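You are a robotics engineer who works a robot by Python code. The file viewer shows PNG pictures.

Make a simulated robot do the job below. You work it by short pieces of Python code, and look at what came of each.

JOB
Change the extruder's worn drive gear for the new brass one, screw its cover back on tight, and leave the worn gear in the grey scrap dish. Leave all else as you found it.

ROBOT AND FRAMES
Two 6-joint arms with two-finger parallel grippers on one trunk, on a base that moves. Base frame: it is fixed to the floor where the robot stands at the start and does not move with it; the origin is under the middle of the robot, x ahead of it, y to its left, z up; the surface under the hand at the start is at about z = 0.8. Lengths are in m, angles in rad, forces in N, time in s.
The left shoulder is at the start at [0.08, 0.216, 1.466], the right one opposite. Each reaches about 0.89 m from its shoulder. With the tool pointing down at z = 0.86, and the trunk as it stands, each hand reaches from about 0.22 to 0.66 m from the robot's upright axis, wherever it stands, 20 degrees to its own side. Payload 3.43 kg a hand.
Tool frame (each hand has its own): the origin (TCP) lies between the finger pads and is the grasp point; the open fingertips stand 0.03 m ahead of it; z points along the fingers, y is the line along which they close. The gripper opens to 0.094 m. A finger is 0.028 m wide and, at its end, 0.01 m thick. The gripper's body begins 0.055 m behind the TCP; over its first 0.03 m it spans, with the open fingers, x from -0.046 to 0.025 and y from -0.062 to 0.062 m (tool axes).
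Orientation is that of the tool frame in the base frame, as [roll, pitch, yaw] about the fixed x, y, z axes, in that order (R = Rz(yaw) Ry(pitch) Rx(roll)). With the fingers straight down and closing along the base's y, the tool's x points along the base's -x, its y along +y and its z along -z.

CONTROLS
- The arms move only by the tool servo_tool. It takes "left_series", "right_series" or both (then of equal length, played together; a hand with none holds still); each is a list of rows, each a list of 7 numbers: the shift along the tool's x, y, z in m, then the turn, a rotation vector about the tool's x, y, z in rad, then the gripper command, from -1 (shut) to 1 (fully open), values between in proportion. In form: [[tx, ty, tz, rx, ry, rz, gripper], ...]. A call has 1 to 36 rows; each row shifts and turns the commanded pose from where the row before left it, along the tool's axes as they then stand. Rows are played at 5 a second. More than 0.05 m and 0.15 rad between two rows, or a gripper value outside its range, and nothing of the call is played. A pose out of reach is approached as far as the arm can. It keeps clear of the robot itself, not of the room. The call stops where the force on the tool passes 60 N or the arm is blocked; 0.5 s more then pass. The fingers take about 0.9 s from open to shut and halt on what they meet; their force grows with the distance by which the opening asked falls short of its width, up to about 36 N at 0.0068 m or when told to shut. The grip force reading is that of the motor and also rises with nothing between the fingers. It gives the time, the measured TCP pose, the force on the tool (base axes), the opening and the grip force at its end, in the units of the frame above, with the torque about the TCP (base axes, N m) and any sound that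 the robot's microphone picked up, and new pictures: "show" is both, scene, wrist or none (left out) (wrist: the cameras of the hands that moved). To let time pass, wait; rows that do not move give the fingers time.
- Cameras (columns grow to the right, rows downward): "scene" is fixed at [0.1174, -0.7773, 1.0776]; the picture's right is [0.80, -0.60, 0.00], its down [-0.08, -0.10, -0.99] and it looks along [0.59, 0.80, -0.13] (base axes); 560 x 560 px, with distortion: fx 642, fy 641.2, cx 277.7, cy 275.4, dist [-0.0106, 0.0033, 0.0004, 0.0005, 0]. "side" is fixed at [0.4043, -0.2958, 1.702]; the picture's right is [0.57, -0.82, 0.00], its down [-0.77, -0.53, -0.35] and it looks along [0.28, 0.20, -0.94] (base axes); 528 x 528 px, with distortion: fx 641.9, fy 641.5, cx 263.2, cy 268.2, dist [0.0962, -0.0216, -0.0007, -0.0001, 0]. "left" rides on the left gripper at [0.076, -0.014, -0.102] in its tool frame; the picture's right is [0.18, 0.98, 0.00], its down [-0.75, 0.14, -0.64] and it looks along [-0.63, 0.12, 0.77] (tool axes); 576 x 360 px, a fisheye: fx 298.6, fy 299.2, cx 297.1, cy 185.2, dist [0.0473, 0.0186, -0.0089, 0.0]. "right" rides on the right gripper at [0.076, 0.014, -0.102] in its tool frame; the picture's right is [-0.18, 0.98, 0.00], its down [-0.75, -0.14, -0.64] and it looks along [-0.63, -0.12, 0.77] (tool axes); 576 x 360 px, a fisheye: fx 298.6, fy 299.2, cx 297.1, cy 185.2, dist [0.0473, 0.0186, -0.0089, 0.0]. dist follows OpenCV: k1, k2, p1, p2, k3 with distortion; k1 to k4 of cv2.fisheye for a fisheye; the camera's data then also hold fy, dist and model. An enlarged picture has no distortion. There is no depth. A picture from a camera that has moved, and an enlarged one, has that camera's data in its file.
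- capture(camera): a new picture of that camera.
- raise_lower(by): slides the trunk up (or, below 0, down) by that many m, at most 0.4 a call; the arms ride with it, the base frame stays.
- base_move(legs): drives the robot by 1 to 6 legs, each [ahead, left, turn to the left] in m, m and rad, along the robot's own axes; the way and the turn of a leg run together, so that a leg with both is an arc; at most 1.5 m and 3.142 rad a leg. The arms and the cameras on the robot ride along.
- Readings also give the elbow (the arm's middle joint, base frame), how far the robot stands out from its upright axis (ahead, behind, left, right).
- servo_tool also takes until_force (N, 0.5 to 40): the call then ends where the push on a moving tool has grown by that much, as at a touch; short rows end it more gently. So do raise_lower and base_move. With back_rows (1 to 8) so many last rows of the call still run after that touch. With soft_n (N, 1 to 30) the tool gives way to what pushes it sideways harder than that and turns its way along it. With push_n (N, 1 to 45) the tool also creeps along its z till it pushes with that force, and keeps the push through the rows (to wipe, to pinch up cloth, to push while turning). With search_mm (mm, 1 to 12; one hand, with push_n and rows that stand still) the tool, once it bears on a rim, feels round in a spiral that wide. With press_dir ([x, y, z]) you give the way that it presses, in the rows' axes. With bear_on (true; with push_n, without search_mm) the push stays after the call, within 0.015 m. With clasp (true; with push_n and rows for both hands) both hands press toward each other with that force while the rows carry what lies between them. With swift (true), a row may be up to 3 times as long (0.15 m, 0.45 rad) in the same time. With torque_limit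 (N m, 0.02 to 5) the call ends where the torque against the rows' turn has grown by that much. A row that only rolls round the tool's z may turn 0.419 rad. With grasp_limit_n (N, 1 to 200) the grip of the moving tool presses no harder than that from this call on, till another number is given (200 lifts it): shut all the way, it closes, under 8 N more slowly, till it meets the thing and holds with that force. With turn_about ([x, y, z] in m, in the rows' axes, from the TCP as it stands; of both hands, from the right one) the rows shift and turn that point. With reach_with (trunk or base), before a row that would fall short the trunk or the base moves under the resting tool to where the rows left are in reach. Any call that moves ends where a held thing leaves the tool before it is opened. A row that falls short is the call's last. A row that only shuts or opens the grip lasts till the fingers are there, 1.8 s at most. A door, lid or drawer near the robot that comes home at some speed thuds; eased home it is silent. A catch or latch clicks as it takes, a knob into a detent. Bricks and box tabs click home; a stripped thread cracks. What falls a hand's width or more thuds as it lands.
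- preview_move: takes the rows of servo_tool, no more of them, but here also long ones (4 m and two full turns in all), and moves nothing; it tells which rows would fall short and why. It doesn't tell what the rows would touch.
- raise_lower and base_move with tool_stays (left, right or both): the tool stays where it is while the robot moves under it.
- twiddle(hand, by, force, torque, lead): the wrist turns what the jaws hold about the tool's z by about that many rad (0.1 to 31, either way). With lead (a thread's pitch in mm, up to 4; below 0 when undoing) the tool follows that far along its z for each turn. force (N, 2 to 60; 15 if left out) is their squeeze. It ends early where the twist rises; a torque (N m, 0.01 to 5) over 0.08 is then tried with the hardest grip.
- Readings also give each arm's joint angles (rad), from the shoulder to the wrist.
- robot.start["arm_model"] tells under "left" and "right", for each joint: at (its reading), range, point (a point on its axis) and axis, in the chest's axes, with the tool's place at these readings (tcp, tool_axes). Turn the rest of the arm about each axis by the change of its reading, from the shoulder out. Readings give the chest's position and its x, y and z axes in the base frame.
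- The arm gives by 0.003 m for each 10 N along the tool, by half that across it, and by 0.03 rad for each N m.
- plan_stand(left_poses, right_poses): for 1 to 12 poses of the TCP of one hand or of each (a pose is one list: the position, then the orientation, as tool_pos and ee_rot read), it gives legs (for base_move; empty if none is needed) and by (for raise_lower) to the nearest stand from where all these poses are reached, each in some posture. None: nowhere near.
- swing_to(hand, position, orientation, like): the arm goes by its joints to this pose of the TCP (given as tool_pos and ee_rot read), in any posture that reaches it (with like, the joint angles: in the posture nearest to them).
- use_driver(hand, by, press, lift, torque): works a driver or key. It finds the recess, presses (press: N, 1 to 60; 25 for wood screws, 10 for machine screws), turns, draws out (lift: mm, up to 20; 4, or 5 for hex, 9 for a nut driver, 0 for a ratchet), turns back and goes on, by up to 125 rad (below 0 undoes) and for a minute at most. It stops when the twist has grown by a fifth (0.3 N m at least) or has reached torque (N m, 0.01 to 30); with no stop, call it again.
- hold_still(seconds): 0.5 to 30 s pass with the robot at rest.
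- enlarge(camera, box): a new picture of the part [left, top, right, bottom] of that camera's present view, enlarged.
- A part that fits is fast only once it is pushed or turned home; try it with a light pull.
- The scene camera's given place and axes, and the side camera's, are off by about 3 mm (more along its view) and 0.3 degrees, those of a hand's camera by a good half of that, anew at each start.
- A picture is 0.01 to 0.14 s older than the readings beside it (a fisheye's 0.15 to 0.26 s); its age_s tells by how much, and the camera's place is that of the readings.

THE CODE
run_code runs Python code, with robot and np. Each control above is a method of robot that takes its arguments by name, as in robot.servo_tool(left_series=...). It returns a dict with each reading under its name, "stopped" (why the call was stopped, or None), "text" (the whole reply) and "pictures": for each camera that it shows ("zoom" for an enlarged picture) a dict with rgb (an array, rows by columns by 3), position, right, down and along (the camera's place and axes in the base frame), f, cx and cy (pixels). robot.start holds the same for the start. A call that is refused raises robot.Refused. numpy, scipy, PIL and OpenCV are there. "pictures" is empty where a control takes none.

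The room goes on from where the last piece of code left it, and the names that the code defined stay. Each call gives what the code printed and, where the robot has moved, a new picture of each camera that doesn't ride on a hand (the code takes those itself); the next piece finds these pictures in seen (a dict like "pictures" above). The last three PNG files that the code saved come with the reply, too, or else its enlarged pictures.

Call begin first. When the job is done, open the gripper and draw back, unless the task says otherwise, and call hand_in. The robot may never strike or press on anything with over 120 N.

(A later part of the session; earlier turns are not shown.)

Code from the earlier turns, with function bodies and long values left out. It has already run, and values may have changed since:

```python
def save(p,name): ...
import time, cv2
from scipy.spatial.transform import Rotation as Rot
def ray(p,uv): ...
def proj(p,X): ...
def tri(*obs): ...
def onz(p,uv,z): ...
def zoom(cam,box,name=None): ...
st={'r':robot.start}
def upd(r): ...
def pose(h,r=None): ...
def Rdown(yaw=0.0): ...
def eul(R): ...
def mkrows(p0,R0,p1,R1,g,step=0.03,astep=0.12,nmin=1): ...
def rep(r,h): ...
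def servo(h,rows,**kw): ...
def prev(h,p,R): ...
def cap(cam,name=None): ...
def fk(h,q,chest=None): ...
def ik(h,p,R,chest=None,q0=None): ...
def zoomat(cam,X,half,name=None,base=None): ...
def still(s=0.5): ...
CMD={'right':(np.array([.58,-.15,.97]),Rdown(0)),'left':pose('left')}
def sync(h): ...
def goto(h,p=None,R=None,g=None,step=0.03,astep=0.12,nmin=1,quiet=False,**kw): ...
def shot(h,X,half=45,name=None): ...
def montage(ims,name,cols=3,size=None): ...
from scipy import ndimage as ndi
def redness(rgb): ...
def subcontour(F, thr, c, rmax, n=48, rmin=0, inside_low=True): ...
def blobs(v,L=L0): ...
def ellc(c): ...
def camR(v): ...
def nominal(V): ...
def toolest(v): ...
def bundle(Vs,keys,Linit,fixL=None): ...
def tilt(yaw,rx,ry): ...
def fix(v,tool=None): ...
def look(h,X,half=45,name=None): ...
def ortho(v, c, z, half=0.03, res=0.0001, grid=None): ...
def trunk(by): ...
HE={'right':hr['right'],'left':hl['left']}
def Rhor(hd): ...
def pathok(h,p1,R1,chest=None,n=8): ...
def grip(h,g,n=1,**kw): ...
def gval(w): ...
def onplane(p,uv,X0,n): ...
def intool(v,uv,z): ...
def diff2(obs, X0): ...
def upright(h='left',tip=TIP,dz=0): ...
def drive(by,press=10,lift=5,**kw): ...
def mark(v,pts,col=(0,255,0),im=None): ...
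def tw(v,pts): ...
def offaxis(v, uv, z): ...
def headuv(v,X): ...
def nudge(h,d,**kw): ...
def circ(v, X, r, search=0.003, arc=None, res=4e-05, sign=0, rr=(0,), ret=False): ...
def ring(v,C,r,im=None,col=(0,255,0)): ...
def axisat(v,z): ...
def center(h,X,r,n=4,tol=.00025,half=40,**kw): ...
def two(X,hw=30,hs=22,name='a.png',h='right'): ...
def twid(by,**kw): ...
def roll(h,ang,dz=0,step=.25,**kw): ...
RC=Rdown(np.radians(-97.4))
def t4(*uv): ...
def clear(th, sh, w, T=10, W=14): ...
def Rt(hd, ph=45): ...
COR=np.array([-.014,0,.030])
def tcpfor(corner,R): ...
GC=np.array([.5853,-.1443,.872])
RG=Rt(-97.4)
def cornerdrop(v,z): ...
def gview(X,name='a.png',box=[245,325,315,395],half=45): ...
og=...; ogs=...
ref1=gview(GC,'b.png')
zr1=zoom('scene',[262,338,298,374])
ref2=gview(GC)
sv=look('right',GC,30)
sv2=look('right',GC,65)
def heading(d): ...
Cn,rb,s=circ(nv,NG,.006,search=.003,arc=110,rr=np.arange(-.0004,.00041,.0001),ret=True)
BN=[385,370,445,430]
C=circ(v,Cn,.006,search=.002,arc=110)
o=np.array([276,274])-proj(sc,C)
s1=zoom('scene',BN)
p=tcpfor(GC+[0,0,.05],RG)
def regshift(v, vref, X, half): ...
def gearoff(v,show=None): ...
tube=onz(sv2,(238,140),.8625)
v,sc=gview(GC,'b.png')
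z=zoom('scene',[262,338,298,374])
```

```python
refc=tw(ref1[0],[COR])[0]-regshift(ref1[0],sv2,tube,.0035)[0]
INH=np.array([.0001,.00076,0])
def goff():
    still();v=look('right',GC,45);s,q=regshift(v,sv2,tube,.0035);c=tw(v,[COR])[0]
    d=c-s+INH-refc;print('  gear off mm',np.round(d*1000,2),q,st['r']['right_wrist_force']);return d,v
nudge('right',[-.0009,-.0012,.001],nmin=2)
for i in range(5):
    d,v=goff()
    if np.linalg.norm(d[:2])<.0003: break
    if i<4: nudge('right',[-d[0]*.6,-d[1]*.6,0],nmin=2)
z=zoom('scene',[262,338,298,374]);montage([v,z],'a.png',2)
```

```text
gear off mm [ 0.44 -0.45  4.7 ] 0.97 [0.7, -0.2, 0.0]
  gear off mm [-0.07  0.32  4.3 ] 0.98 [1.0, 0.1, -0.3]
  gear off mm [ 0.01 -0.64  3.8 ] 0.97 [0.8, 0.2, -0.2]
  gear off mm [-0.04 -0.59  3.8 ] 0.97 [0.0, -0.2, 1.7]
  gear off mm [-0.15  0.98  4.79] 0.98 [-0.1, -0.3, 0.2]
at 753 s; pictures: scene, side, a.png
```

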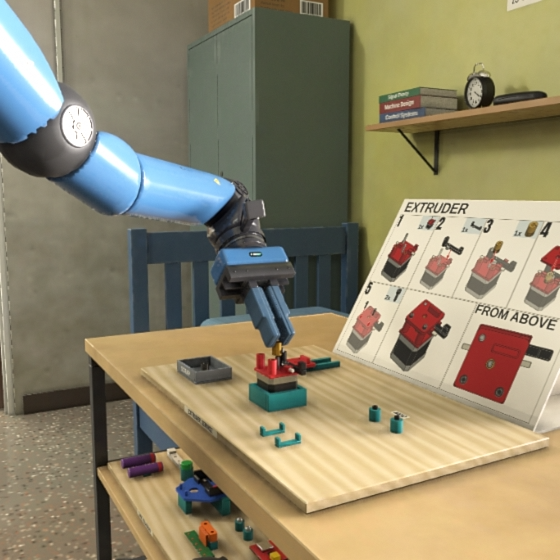

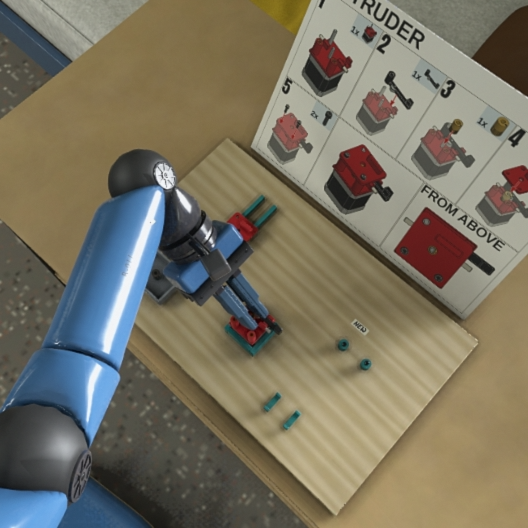

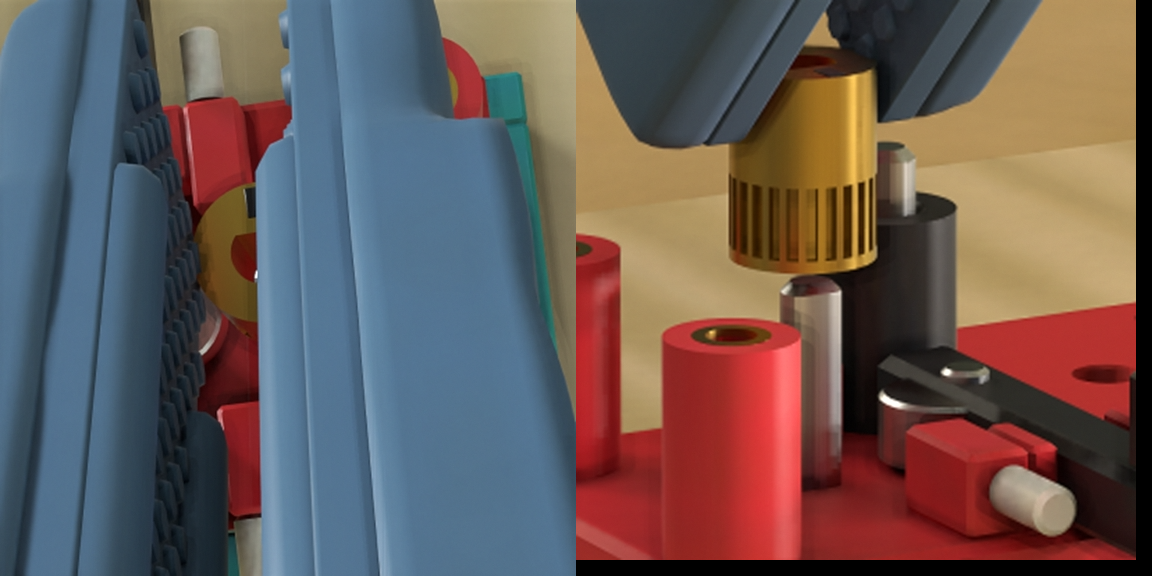

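```python
r=nudge('right',[.0001,-.0007,-.0015],nmin=3,until_force=2.5)
d,v=goff()
if np.linalg.norm(d[:2])<.0007:
    r=nudge('right',[-d[0]*.3,-d[1]*.3,-.004],step=.0007,until_force=3,quiet=False)
    d,v=goff()
z=zoom('scene',[262,338,298,374]);montage([v,z],'a.png',2)
```

```text
gear off mm [0.05 0.37 2.31] 0.97 [0.6, -0.8, -1.0]
right pos [ 0.5858 -0.1338  0.9098] rot [ 3.135 -0.787 -1.691] F [-1.4, -0.3, -0.2] T [-0.03, 0.0, -0.01] open 0.0104 gf 35.5 stop None
    err mm [-0.6 -0.  -1.5] ang 0.0065
  gear off mm [ 0.43  0.15 -1.61] 0.92 [-0.3, 0.2, -0.2]
at 756 s; pictures: scene, side, a.png
```

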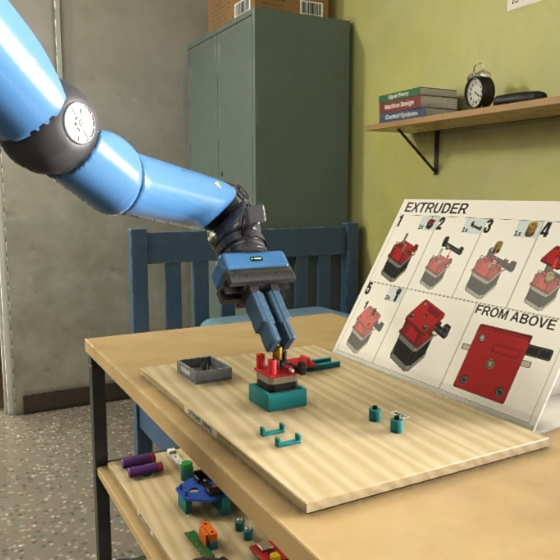

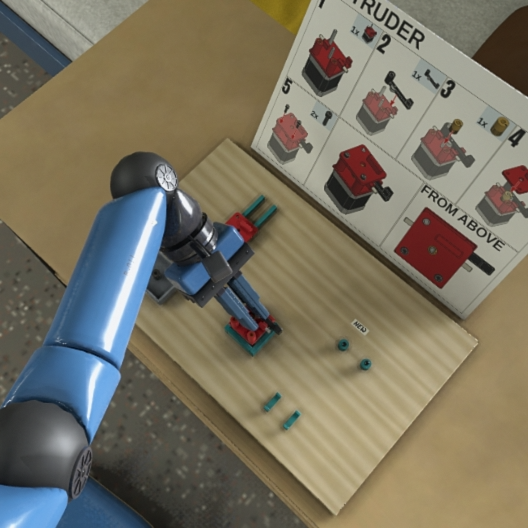

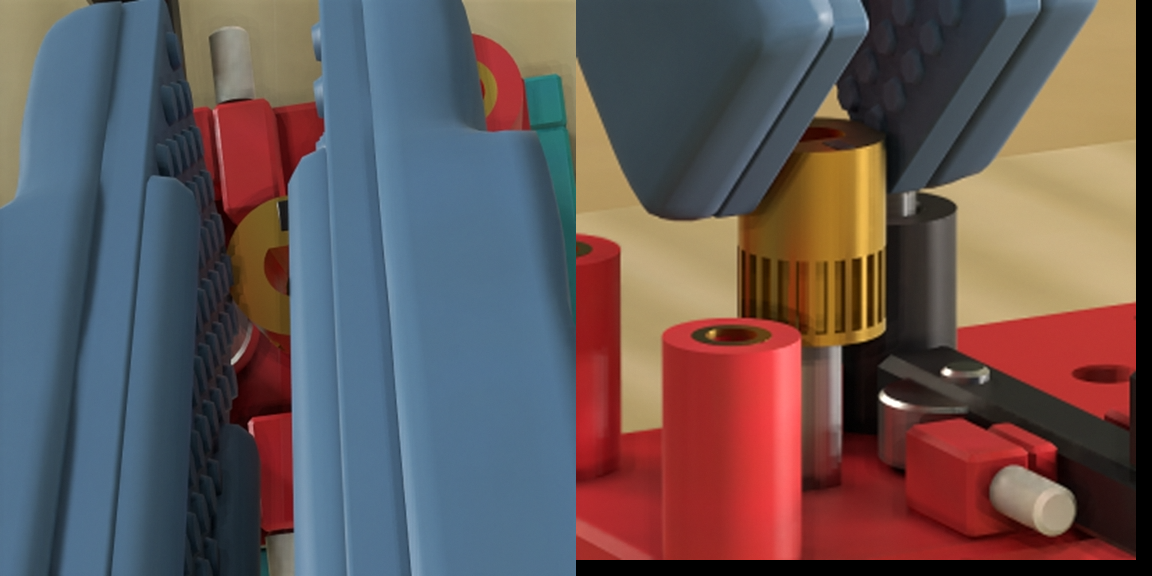

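```python
r=nudge('right',[0,0,-.009],step=.0012,until_force=4,quiet=False)
if not r['stopped']:
    r=nudge('right',[0,0,-.007],step=.0007,until_force=6,quiet=False)
d,v=goff()
print('old gear seated corner z',tw(og,[COR])[0][2],'now',tw(v,[COR])[0][2])
sc=zoom('scene',[245,325,315,395]);montage([v,sc,og,ogs],'a.png',2)
```

```text
right pos [ 0.5872 -0.1336  0.9011] rot [ 3.137 -0.785 -1.689] F [-0.2, 0.4, 0.9] T [0.02, 0.0, 0.0] open 0.0104 gf 35.0 stop None
    err mm [ 0.8  0.2 -1.2] ang 0.0084
right pos [ 0.5876 -0.1337  0.8971] rot [ 3.139 -0.787 -1.691] F [-0.5, -0.1, 1.1] T [-0.04, 0.0, -0.01] open 0.0104 gf 34.4 stop stopped in row 11 (right hand): the force on the tool changed by as much as was asked; the commanded pose now lies on the row's line, as far along as the tool got
    err mm [1.2 0.1 1.8] ang 0.0075
  gear off mm [  0.15   0.06 -13.88] 0.83 [-0.1, -0.7, 1.4]
old gear seated corner z 0.8649250701591524 now 0.86620921897893
at 762 s; pictures: scene, side, a.png
```

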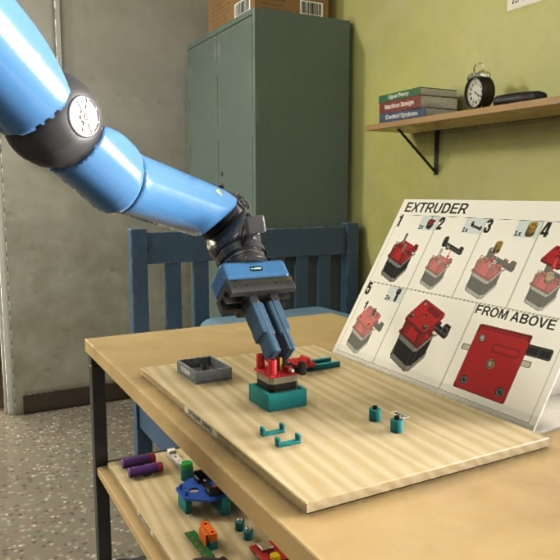

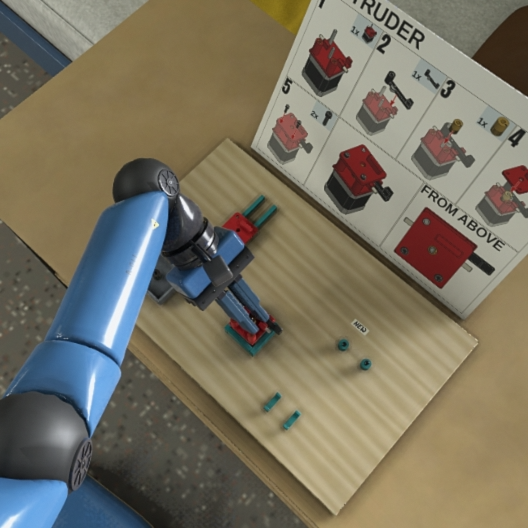

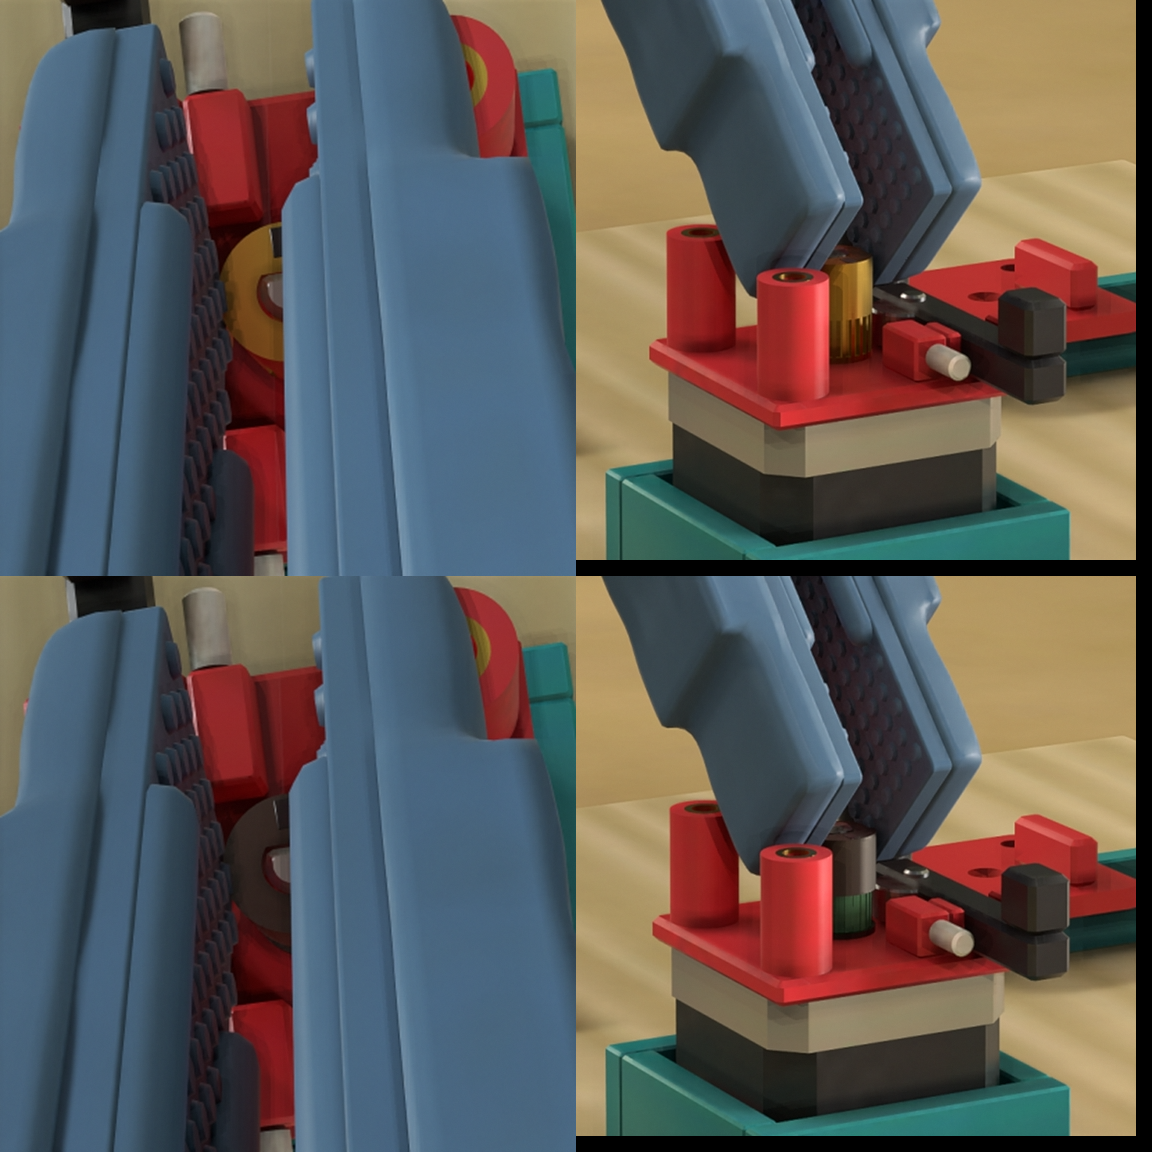

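```python
grip('right',gval(.0165),2)
nudge('right',[0,0,.012],step=.002,until_force=3)
goto('right',tcpfor(GC+[0,-.005,.02],RG),RG,g=gval(.04),quiet=True,step=.006);still()
nv2=look('right',GC,30);z=zoom('scene',[245,335,305,395]);montage([nv2,z],'a.png',2)
```

```text
right pos [ 0.5878 -0.1336  0.8968] rot [ 3.139 -0.787 -1.691] F [-0.6, -0.4, -0.5] T [0.01, -0.01, 0.0] open 0.0163 gf 0.1 stop None
at 766 s; pictures: scene, side, a.png
```

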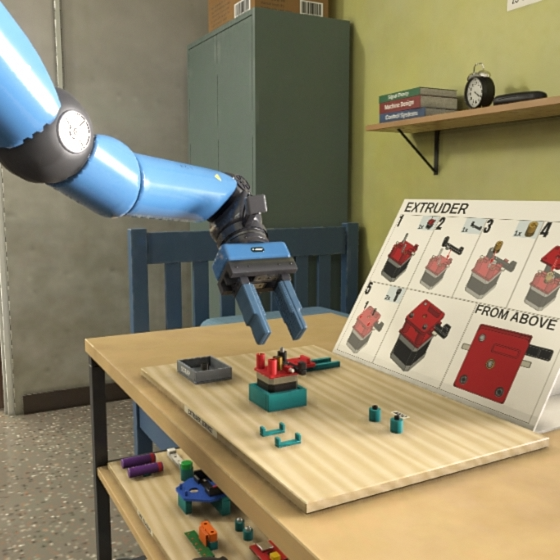

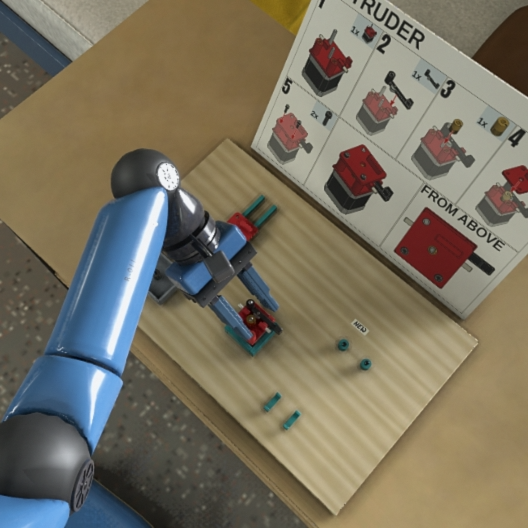

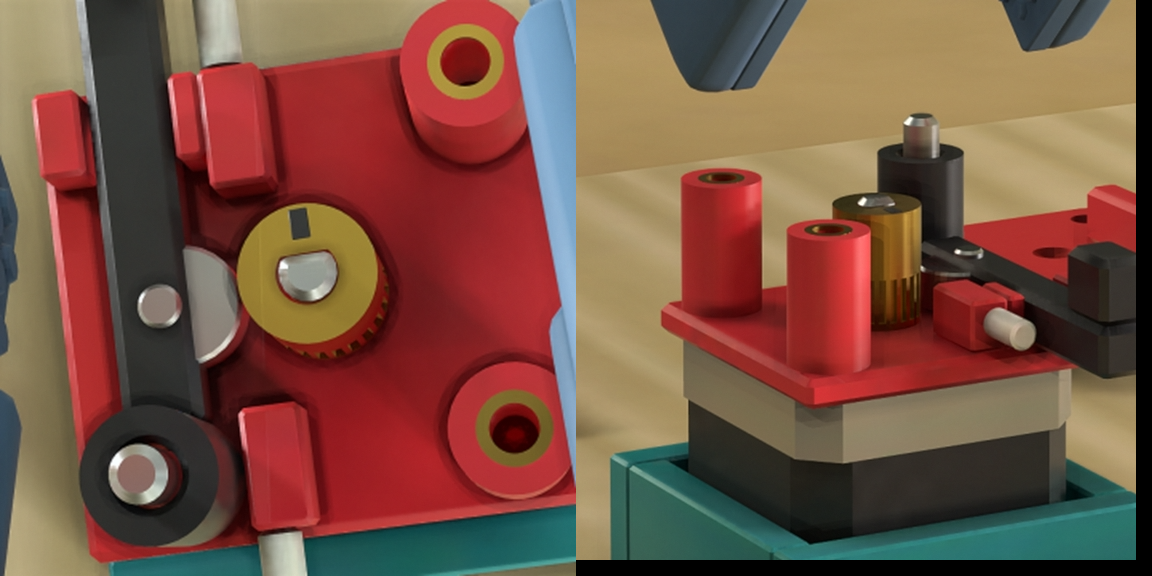

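```python
nudge('right',[0,0,.02])
goto('right',[.61,-.13,.965],Rdown(np.radians(82.6)),quiet=True)
goto('right',[.64,-.11,.985],Rdown(0),quiet=True)
goto('right',[.675,-.07,1.025],RC,g=gval(.02),quiet=True)
trunk(1.26-st['r']['chest position'][2])
goto('right',[.7065,-.0502,.878],RC);still()
v=look('right',[.70,-.04,.825],70)
zc=.8243
def coverholes(v,guessH,z,yaw=-7.4,search=.002):
    Rz=Rot.from_euler('z',yaw,degrees=True).as_matrix();out={}
    for k,l,r in (('A',(-.0155,.0155),.0022),('P',(.0155,.0155),.0027)):
        X=np.array([guessH[0],guessH[1],z])+Rz@[l[0],l[1],0];out[k]=circ(v,X,r,search=search)
    d=out['P']-out['A'];out['yaw']=heading(d);out['len']=np.linalg.norm(d)
    Rz=Rot.from_euler('z',out['yaw'],degrees=True).as_matrix()
    out['H']=(out['A']+out['P'])/2+Rz@[0,-.0155,0];out['rib']=out['H']+Rz@[.0113,-.007,0];return out
o=coverholes(v,[.6962,-.0418],zc,search=.003);print(o, axisat(v,zc))
im=ring(v,o['A'],.0022,ring(v,o['P'],.0027));im=mark(v,[o['rib']+[0,0,.008]],(255,255,0),im);im=mark(v,[axisat(v,zc+.008)],(0,255,255),im);montage([im],'a.png',1)
```

```text
chest [-0.0004, -0.0004, 1.2618] None [array([-2.4, -1.1,  1.2]), array([-1.7, -1.8, -0.7])]
right pos [ 0.7047 -0.0505  0.878 ] rot [3.136 0.    1.438] F [-0.2, 0.0, 0.9] T [0.01, -0.02, 0.01] open 0.0197 gf 0.1 stop None
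    err mm [-1.8 -0.3  0. ] ang 0.0067
{'A': array([ 0.6845, -0.0234,  0.8243]), 'P': array([ 0.715 , -0.0274,  0.8243]), 'yaw': -7.524047662463378, 'len': np.float64(0.030766707670391132), 'H': array([ 0.6978, -0.0408,  0.8243]), 'rib': array([ 0.7081, -0.0492,  0.8243])} [ 0.7054 -0.0502  0.8243]
at 778 s; pictures: scene, side, a.png
```

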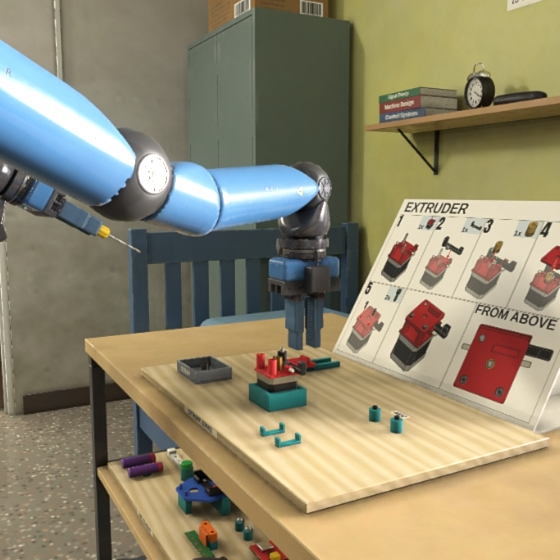

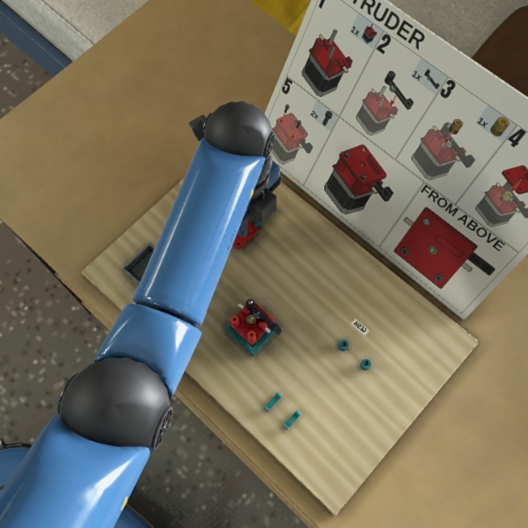

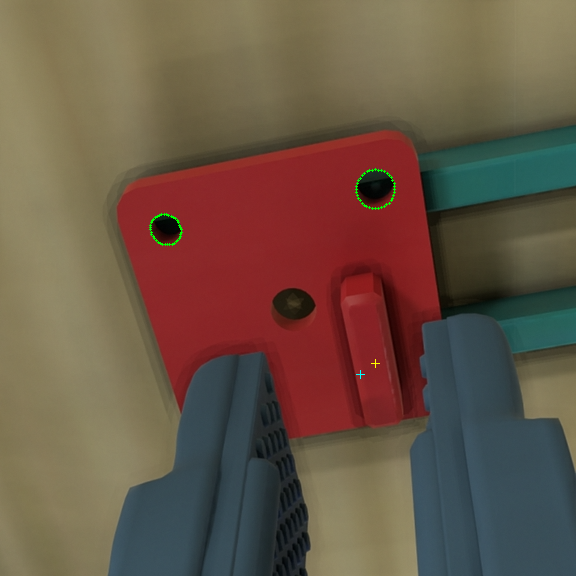

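```python
nudge('right',[.0022,.0010,-.012],step=.004,until_force=3)
nudge('right',[0,0,.8567-CMD['right'][0][2]],step=.002,until_force=3,quiet=False);still()
v=look('right',[.703,-.04,.825],70);o=coverholes(v,o['H'],zc);print(o['rib']-axisat(v,zc),o['yaw'],o['len'])
im=ring(v,o['A'],.0022,ring(v,o['P'],.0027));im=mark(v,[axisat(v,zc+.008)],(0,255,255),im)
r=grip('right',-1,2,grasp_limit_n=8);r=grip('right',-1,2,grasp_limit_n=25)
v2=look('right',[.703,-.04,.825],70);o2=coverholes(v2,o['H'],zc);print(o2)
nudge('right',[0,0,.02],step=.003);still()
sc=zoom('scene',[285,320,355,390]);montage([im,v2,sc],'a.png',3,480)
```

```text
right pos [ 0.7074 -0.0506  0.8567] rot [ 3.136 -0.002  1.439] F [-0.5, -1.1, -0.6] T [-0.02, 0.0, -0.04] open 0.0197 gf 0.1 stop None
    err mm [-1.3 -1.4  0. ] ang 0.0065
[0.0003 0.0006 0.    ] -7.485556799855646 0.030739778631895996
right pos [ 0.7075 -0.0505  0.8563] rot [3.137 0.001 1.438] F [-0.3, -1.1, 0.4] T [0.0, -0.01, 0.06] open 0.0053 gf 9.5 stop None
right pos [ 0.7078 -0.0504  0.8569] rot [3.137 0.001 1.438] F [0.5, 0.6, 0.6] T [-0.02, 0.01, 0.02] open 0.005 gf 20.5 stop None
{'A': array([ 0.6842, -0.0233,  0.8243]), 'P': array([ 0.7149, -0.0274,  0.8243]), 'yaw': -7.514214888794816, 'len': np.float64(0.030959673850544153), 'H': array([ 0.6975, -0.0407,  0.8243]), 'rib': array([ 0.7078, -0.0492,  0.8243])}
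at 786 s; pictures: scene, side, a.png
```

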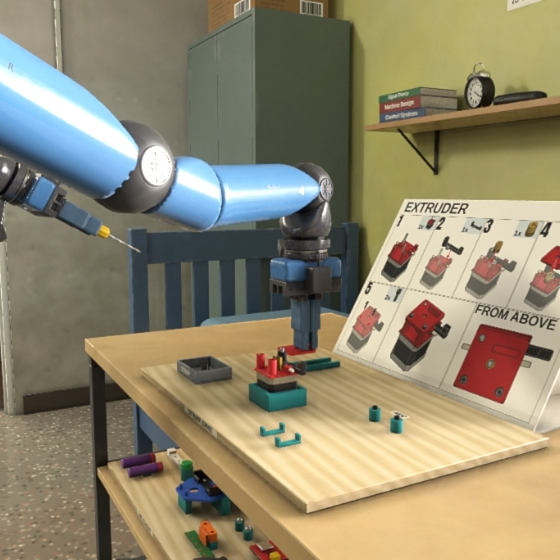

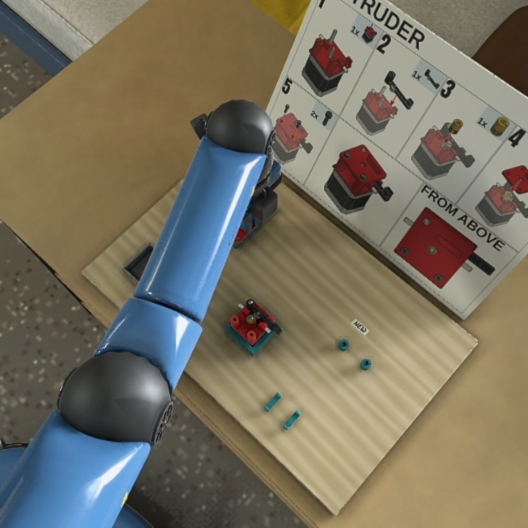

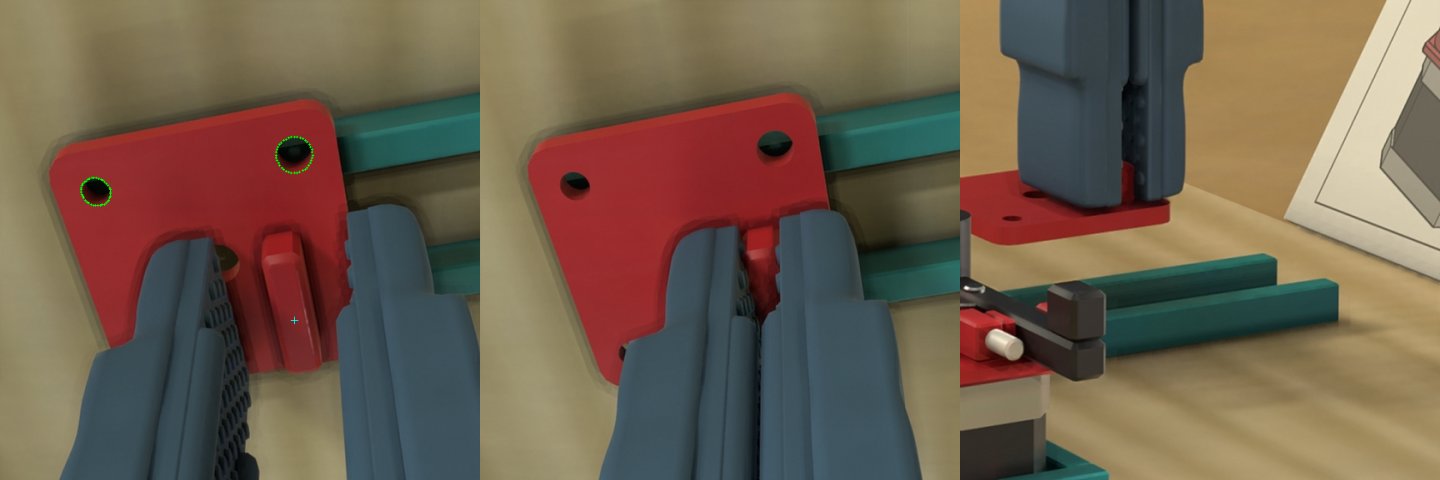

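```python
goto('right',[.68,-.07,.885],RC,quiet=True)
trunk(1.38-st['r']['chest position'][2])
ZT=v2['tool'][0][2]-zc   # TCP above the cover's top
Ptool=v2['tool'][1].T@(o2['P']-v2['tool'][0]);Atool=v2['tool'][1].T@(o2['A']-v2['tool'][0]);print(ZT,Ptool,Atool)
for w in (sv,nv2): pass
pA=onz(nv2,(513.5,429),.8745);pB=onz(nv2,(465,61),.8745);pP=onz(nv2,(138,474),.8788);print(pA,pB,pP,heading(pB-pA),heading(pP-pA))
RC2=Rdown(np.radians(-97.9))
goto('right',[.62,-.14,.96],RC2,quiet=True)
tp=np.array([.6025,-.1311,0])-(RC2@Ptool)*[1,1,0]
goto('right',tp+[0,-.022,.93],RC2,quiet=True);still()
pv=look('right',[.590,-.135,.878],70)
goto('right',tp+[0,0,.93],RC2,quiet=True)
goto('right',tp+[0,0,.9185],RC2,step=.003,until_force=2.5);still()
v=look('right',[.592,-.143,.885],70);sc=zoom('scene',[245,325,315,395]);montage([pv,v,sc],'a.png',3)
```

```text
chest [0.0012, -0.0002, 1.3775] None [array([-1.3, -0.6, -0.1]), array([-0.9, -2.4, -1. ])]
0.032177478445030605 [0.0234 0.0044 0.0322] [ 0.0234 -0.0266  0.0321]
[ 0.5716 -0.1268  0.8745] [ 0.5672 -0.1574  0.8745] [ 0.602  -0.1311  0.8788] -98.15636834154925 -8.128934570984155
right pos [ 0.5908 -0.1547  0.9313] rot [ 3.135 -0.001  1.43 ] F [0.5, -0.7, -0.4] T [-0.02, 0.0, -0.04] open 0.005 gf 20.0 stop None
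    err mm [-4.1 -1.1  1.3] ang 0.0073
right pos [ 0.5933 -0.1554  0.9191] rot [ 3.135 -0.002  1.43 ] F [0.3, 0.0, 0.2] T [-0.01, 0.02, -0.02] open 0.005 gf 20.1 stop None
    err mm [-1.6 -1.8  0.6] ang 0.0075
at 794 s; pictures: scene, side, a.png
```

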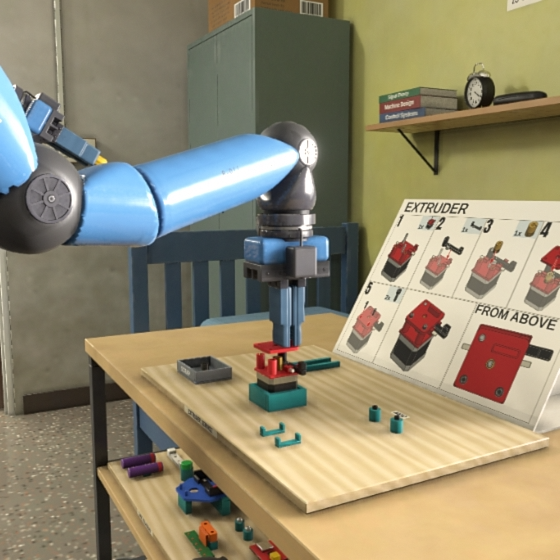

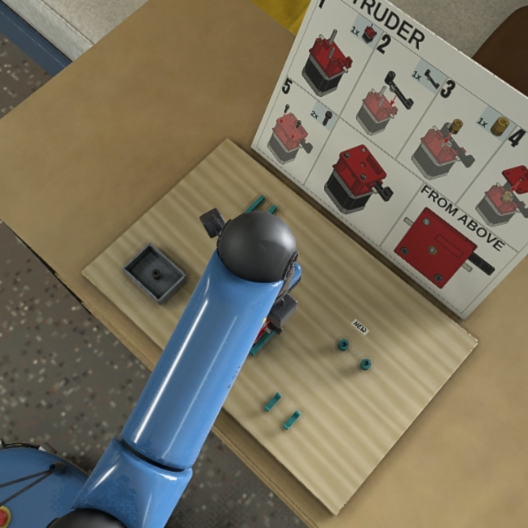

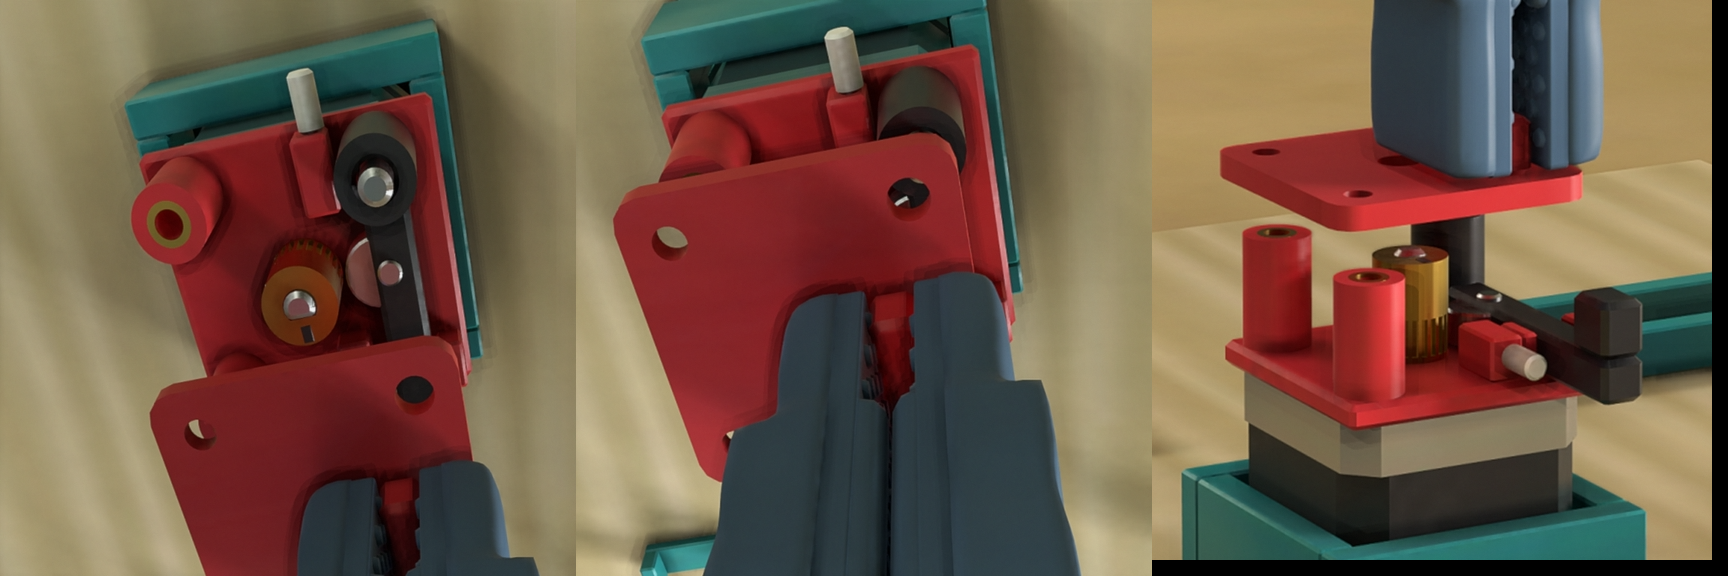

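```python
pinP=onz(pv,(375,187),.8788);postA=circ(pv,onz(pv,(166,221),.8745),.0054,search=.001,arc=110);tube2=onz(pv,(304,92),.8635);print(pinP,postA,tube2,heading(pinP-postA))
def coff():
    still();v=look('right',[.592,-.143,.885],70)
    s,q=regshift(v,pv,tube2,.004)
    h=tw(v,[Ptool,Atool]);o=dict(P=circ(v,h[0],.0027,search=.001),A=circ(v,h[1],.0022,search=.001))
    dP=o['P']-pinP-s;dA=o['A']-postA-s
    print('  P off',np.round(dP*1000,2),'A off',np.round(dA*1000,2),'q',q,'inhand',np.round((o['P']-h[0])*1000,2),np.round((o['A']-h[1])*1000,2),st['r']['right_wrist_force']);return dP,dA,v
dP,dA,v=coff()
nudge('right',[-dP[0],-dP[1],-.002],nmin=3,until_force=2.5)
dP,dA,v=coff()
sc=zoom('scene',[245,325,315,395]);montage([v,sc],'a.png',2)
```

```text
[ 0.6022 -0.1308  0.8788] [ 0.5718 -0.1266  0.8745] [ 0.5953 -0.1188  0.8635] -7.844358429747471
  P off [-2.35 -1.29  7.92] A off [-2.53 -1.09 12.15] q 0.87 inhand [0.04 0.08 0.  ] [0.08 0.12 0.  ] [0.3, -0.7, 0.2]
  P off [0.41 0.34 5.53] A off [0.19 0.4  9.77] q 0.85 inhand [0.06 0.12 0.  ] [0.06 0.08 0.  ] [0.8, 0.6, 0.1]
at 796 s; pictures: scene, side, a.png
```

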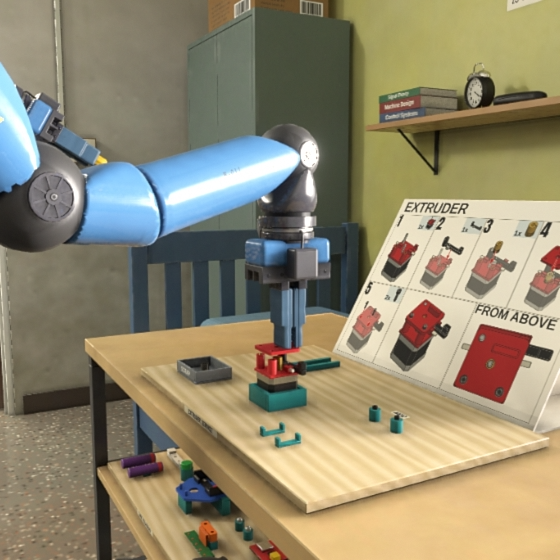

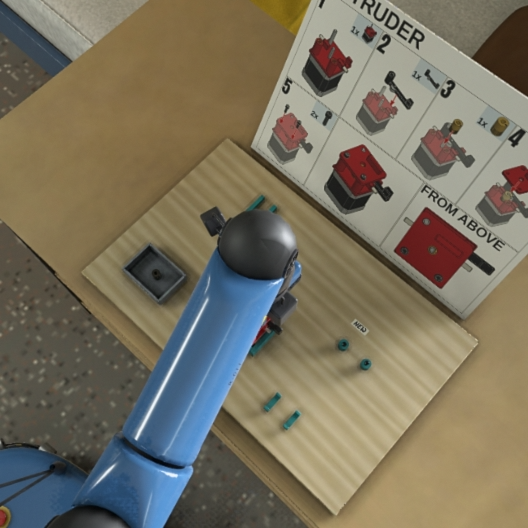

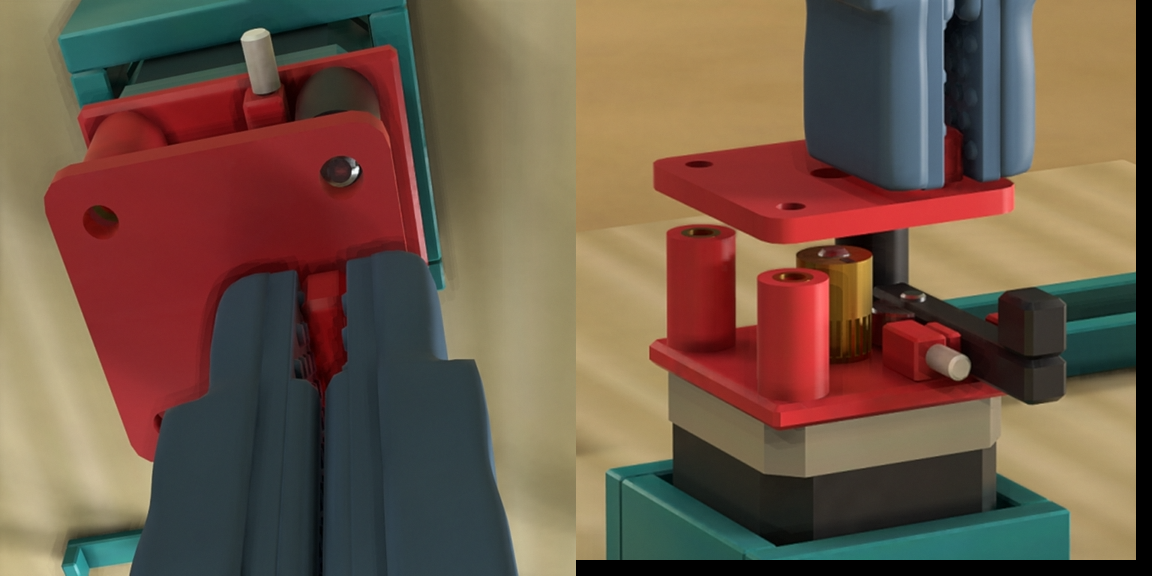

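```python
r=nudge('right',[0,-.0004,-.004],step=.0007,until_force=3,quiet=False)
dP,dA,v=coff()
if not r['stopped']:
    r=nudge('right',[0,0,-.006],step=.0007,until_force=3,quiet=False)
    dP,dA,v=coff()
sc=zoom('scene',[245,325,315,395]);montage([v,sc],'a.png',2)
```

```text
right pos [ 0.5961 -0.1523  0.9152] rot [ 3.138 -0.003  1.431] F [-0.4, -0.4, 0.7] T [0.04, 0.0, 0.02] open 0.005 gf 20.3 stop stopped in row 5 (right hand): the force on the tool changed by as much as was asked; the commanded pose now lies on the row's line, as far along as the tool got
    err mm [-1.2  0.5  2.7] ang 0.0051
  P off [0.68 0.55 3.4 ] A off [0.5  0.66 7.62] q 0.84 inhand [0.03 0.08 0.  ] [0.06 0.05 0.  ] [-0.5, 0.1, 1.1]
at 798 s; pictures: scene, side, a.png
```

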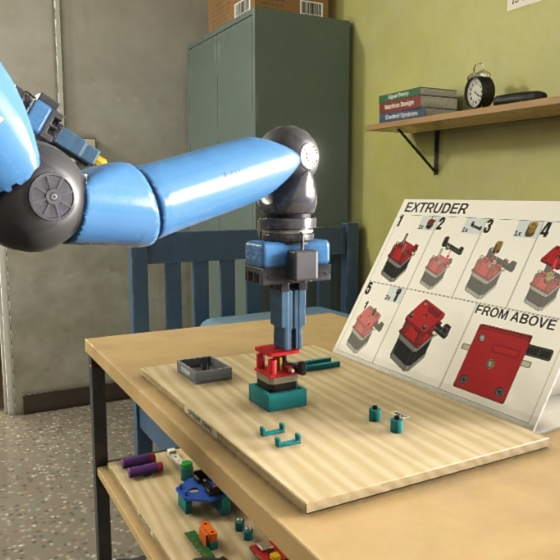

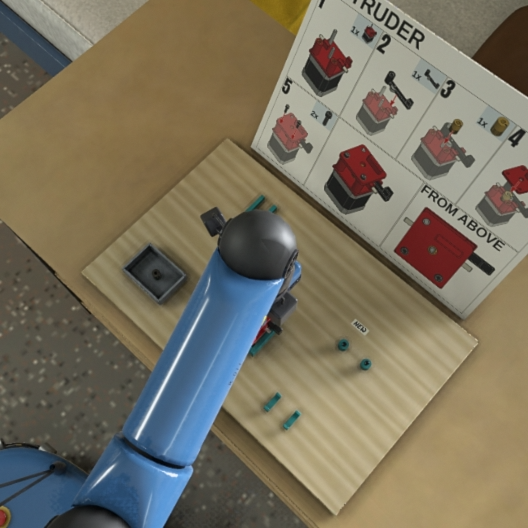

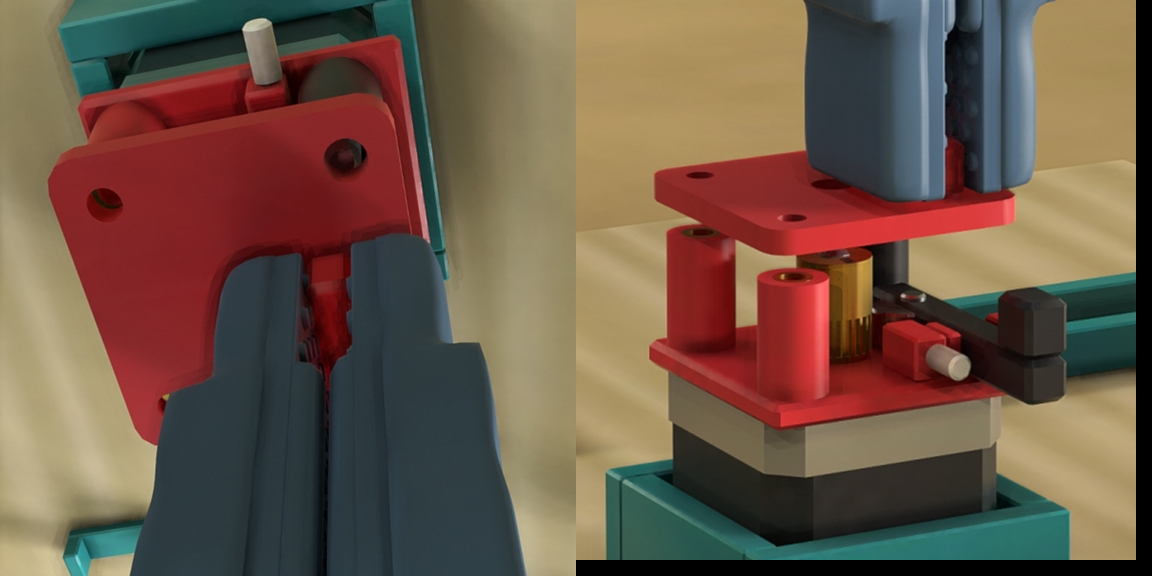

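```python
nudge('right',[-.0008,-.0008,.001],nmin=3)
dP,dA,v=coff()
r=nudge('right',[-dP[0]*.6,-dP[1]*.6,-.004],step=.0007,until_force=3,quiet=False)
dP,dA,v=coff()
if not r['stopped']:
    r=nudge('right',[0,0,-.006],step=.0007,until_force=3,quiet=False)
    dP,dA,v=coff()
sc=zoom('scene',[245,325,315,395]);montage([v,sc],'a.png',2)
```

```text
P off [-0.85 -0.59  4.07] A off [-1.03 -0.51  8.29] q 0.86 inhand [0.04 0.1  0.  ] [0.08 0.08 0.  ] [-0.6, 0.7, -1.2]
right pos [ 0.5954 -0.1537  0.9118] rot [ 3.136 -0.001  1.433] F [-0.9, -0.8, -0.5] T [0.01, 0.02, 0.02] open 0.005 gf 20.4 stop None
    err mm [-0.4 -1.  -0.4] ang 0.0035
  P off [ 0.02 -0.7   0.23] A off [-0.14 -0.63  4.47] q 0.85 inhand [0.02 0.08 0.  ] [0.08 0.08 0.  ] [-0.8, -0.4, -0.4]
right pos [ 0.5959 -0.1533  0.9091] rot [ 3.136 -0.001  1.431] F [0.0, -0.6, 0.3] T [-0.05, 0.03, 0.03] open 0.005 gf 20.6 stop stopped in row 5 (right hand): the force on the tool changed by as much as was asked; the commanded pose now lies on the row's line, as far along as the tool got
    err mm [ 0.1 -0.6  2.9] ang 0.0028
  P off [-0.16 -0.81 -2.26] A off [-0.45 -0.87  2.  ] q 0.83 inhand [0.04 0.16 0.  ] [-0.03 -0.    0.  ] [0.1, -0.2, 0.7]
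at 803 s; pictures: scene, side, a.png
```

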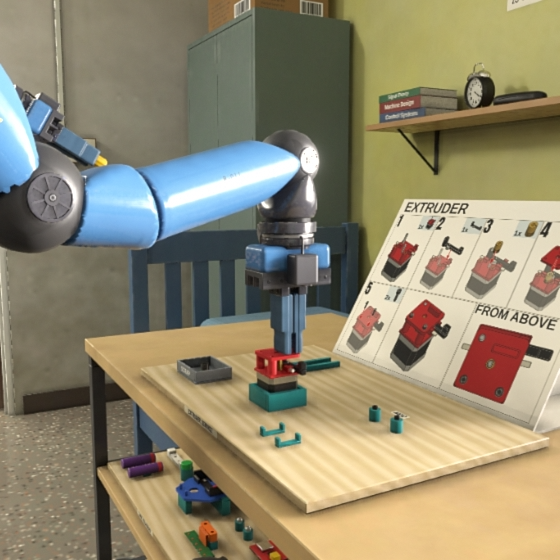

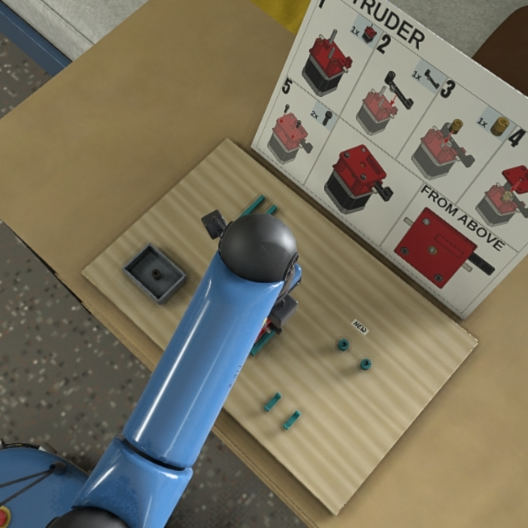

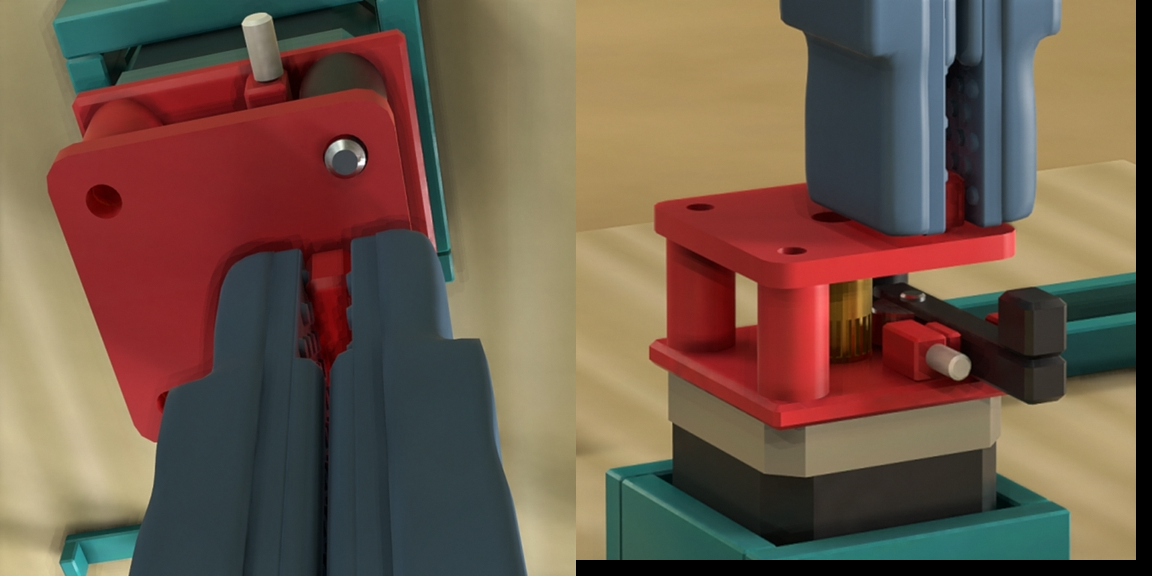

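```python
grip('right',gval(.018),2)
nudge('right',[0,0,.022],step=.004)
ims=[];HV=[]
Rv=tilt(-8,0,0)
for X in (pA,pB):
    # camera straight above the hole
    p=np.array([X[0],X[1],0])-(Rv@HE['right'][0])*[1,1,0]+[-.012,0,.925]
    goto('right',p,Rv,g=gval(.06),quiet=True);still()
    v=look('right',[X[0],X[1],.877],14);HV.append(v);print(v['position'])
sc=zoom('scene',[245,335,305,395]);montage(HV+[sc],'a.png',3)
```

```text
right pos [ 0.5961 -0.1533  0.9087] rot [ 3.136 -0.001  1.431] F [-0.8, -0.3, 0.5] T [-0.02, 0.0, -0.01] open 0.0179 gf 0.1 stop None
[ 0.5592 -0.127   1.0307]
[ 0.5538 -0.1582  1.0307]
at 811 s; pictures: scene, side, a.png
```

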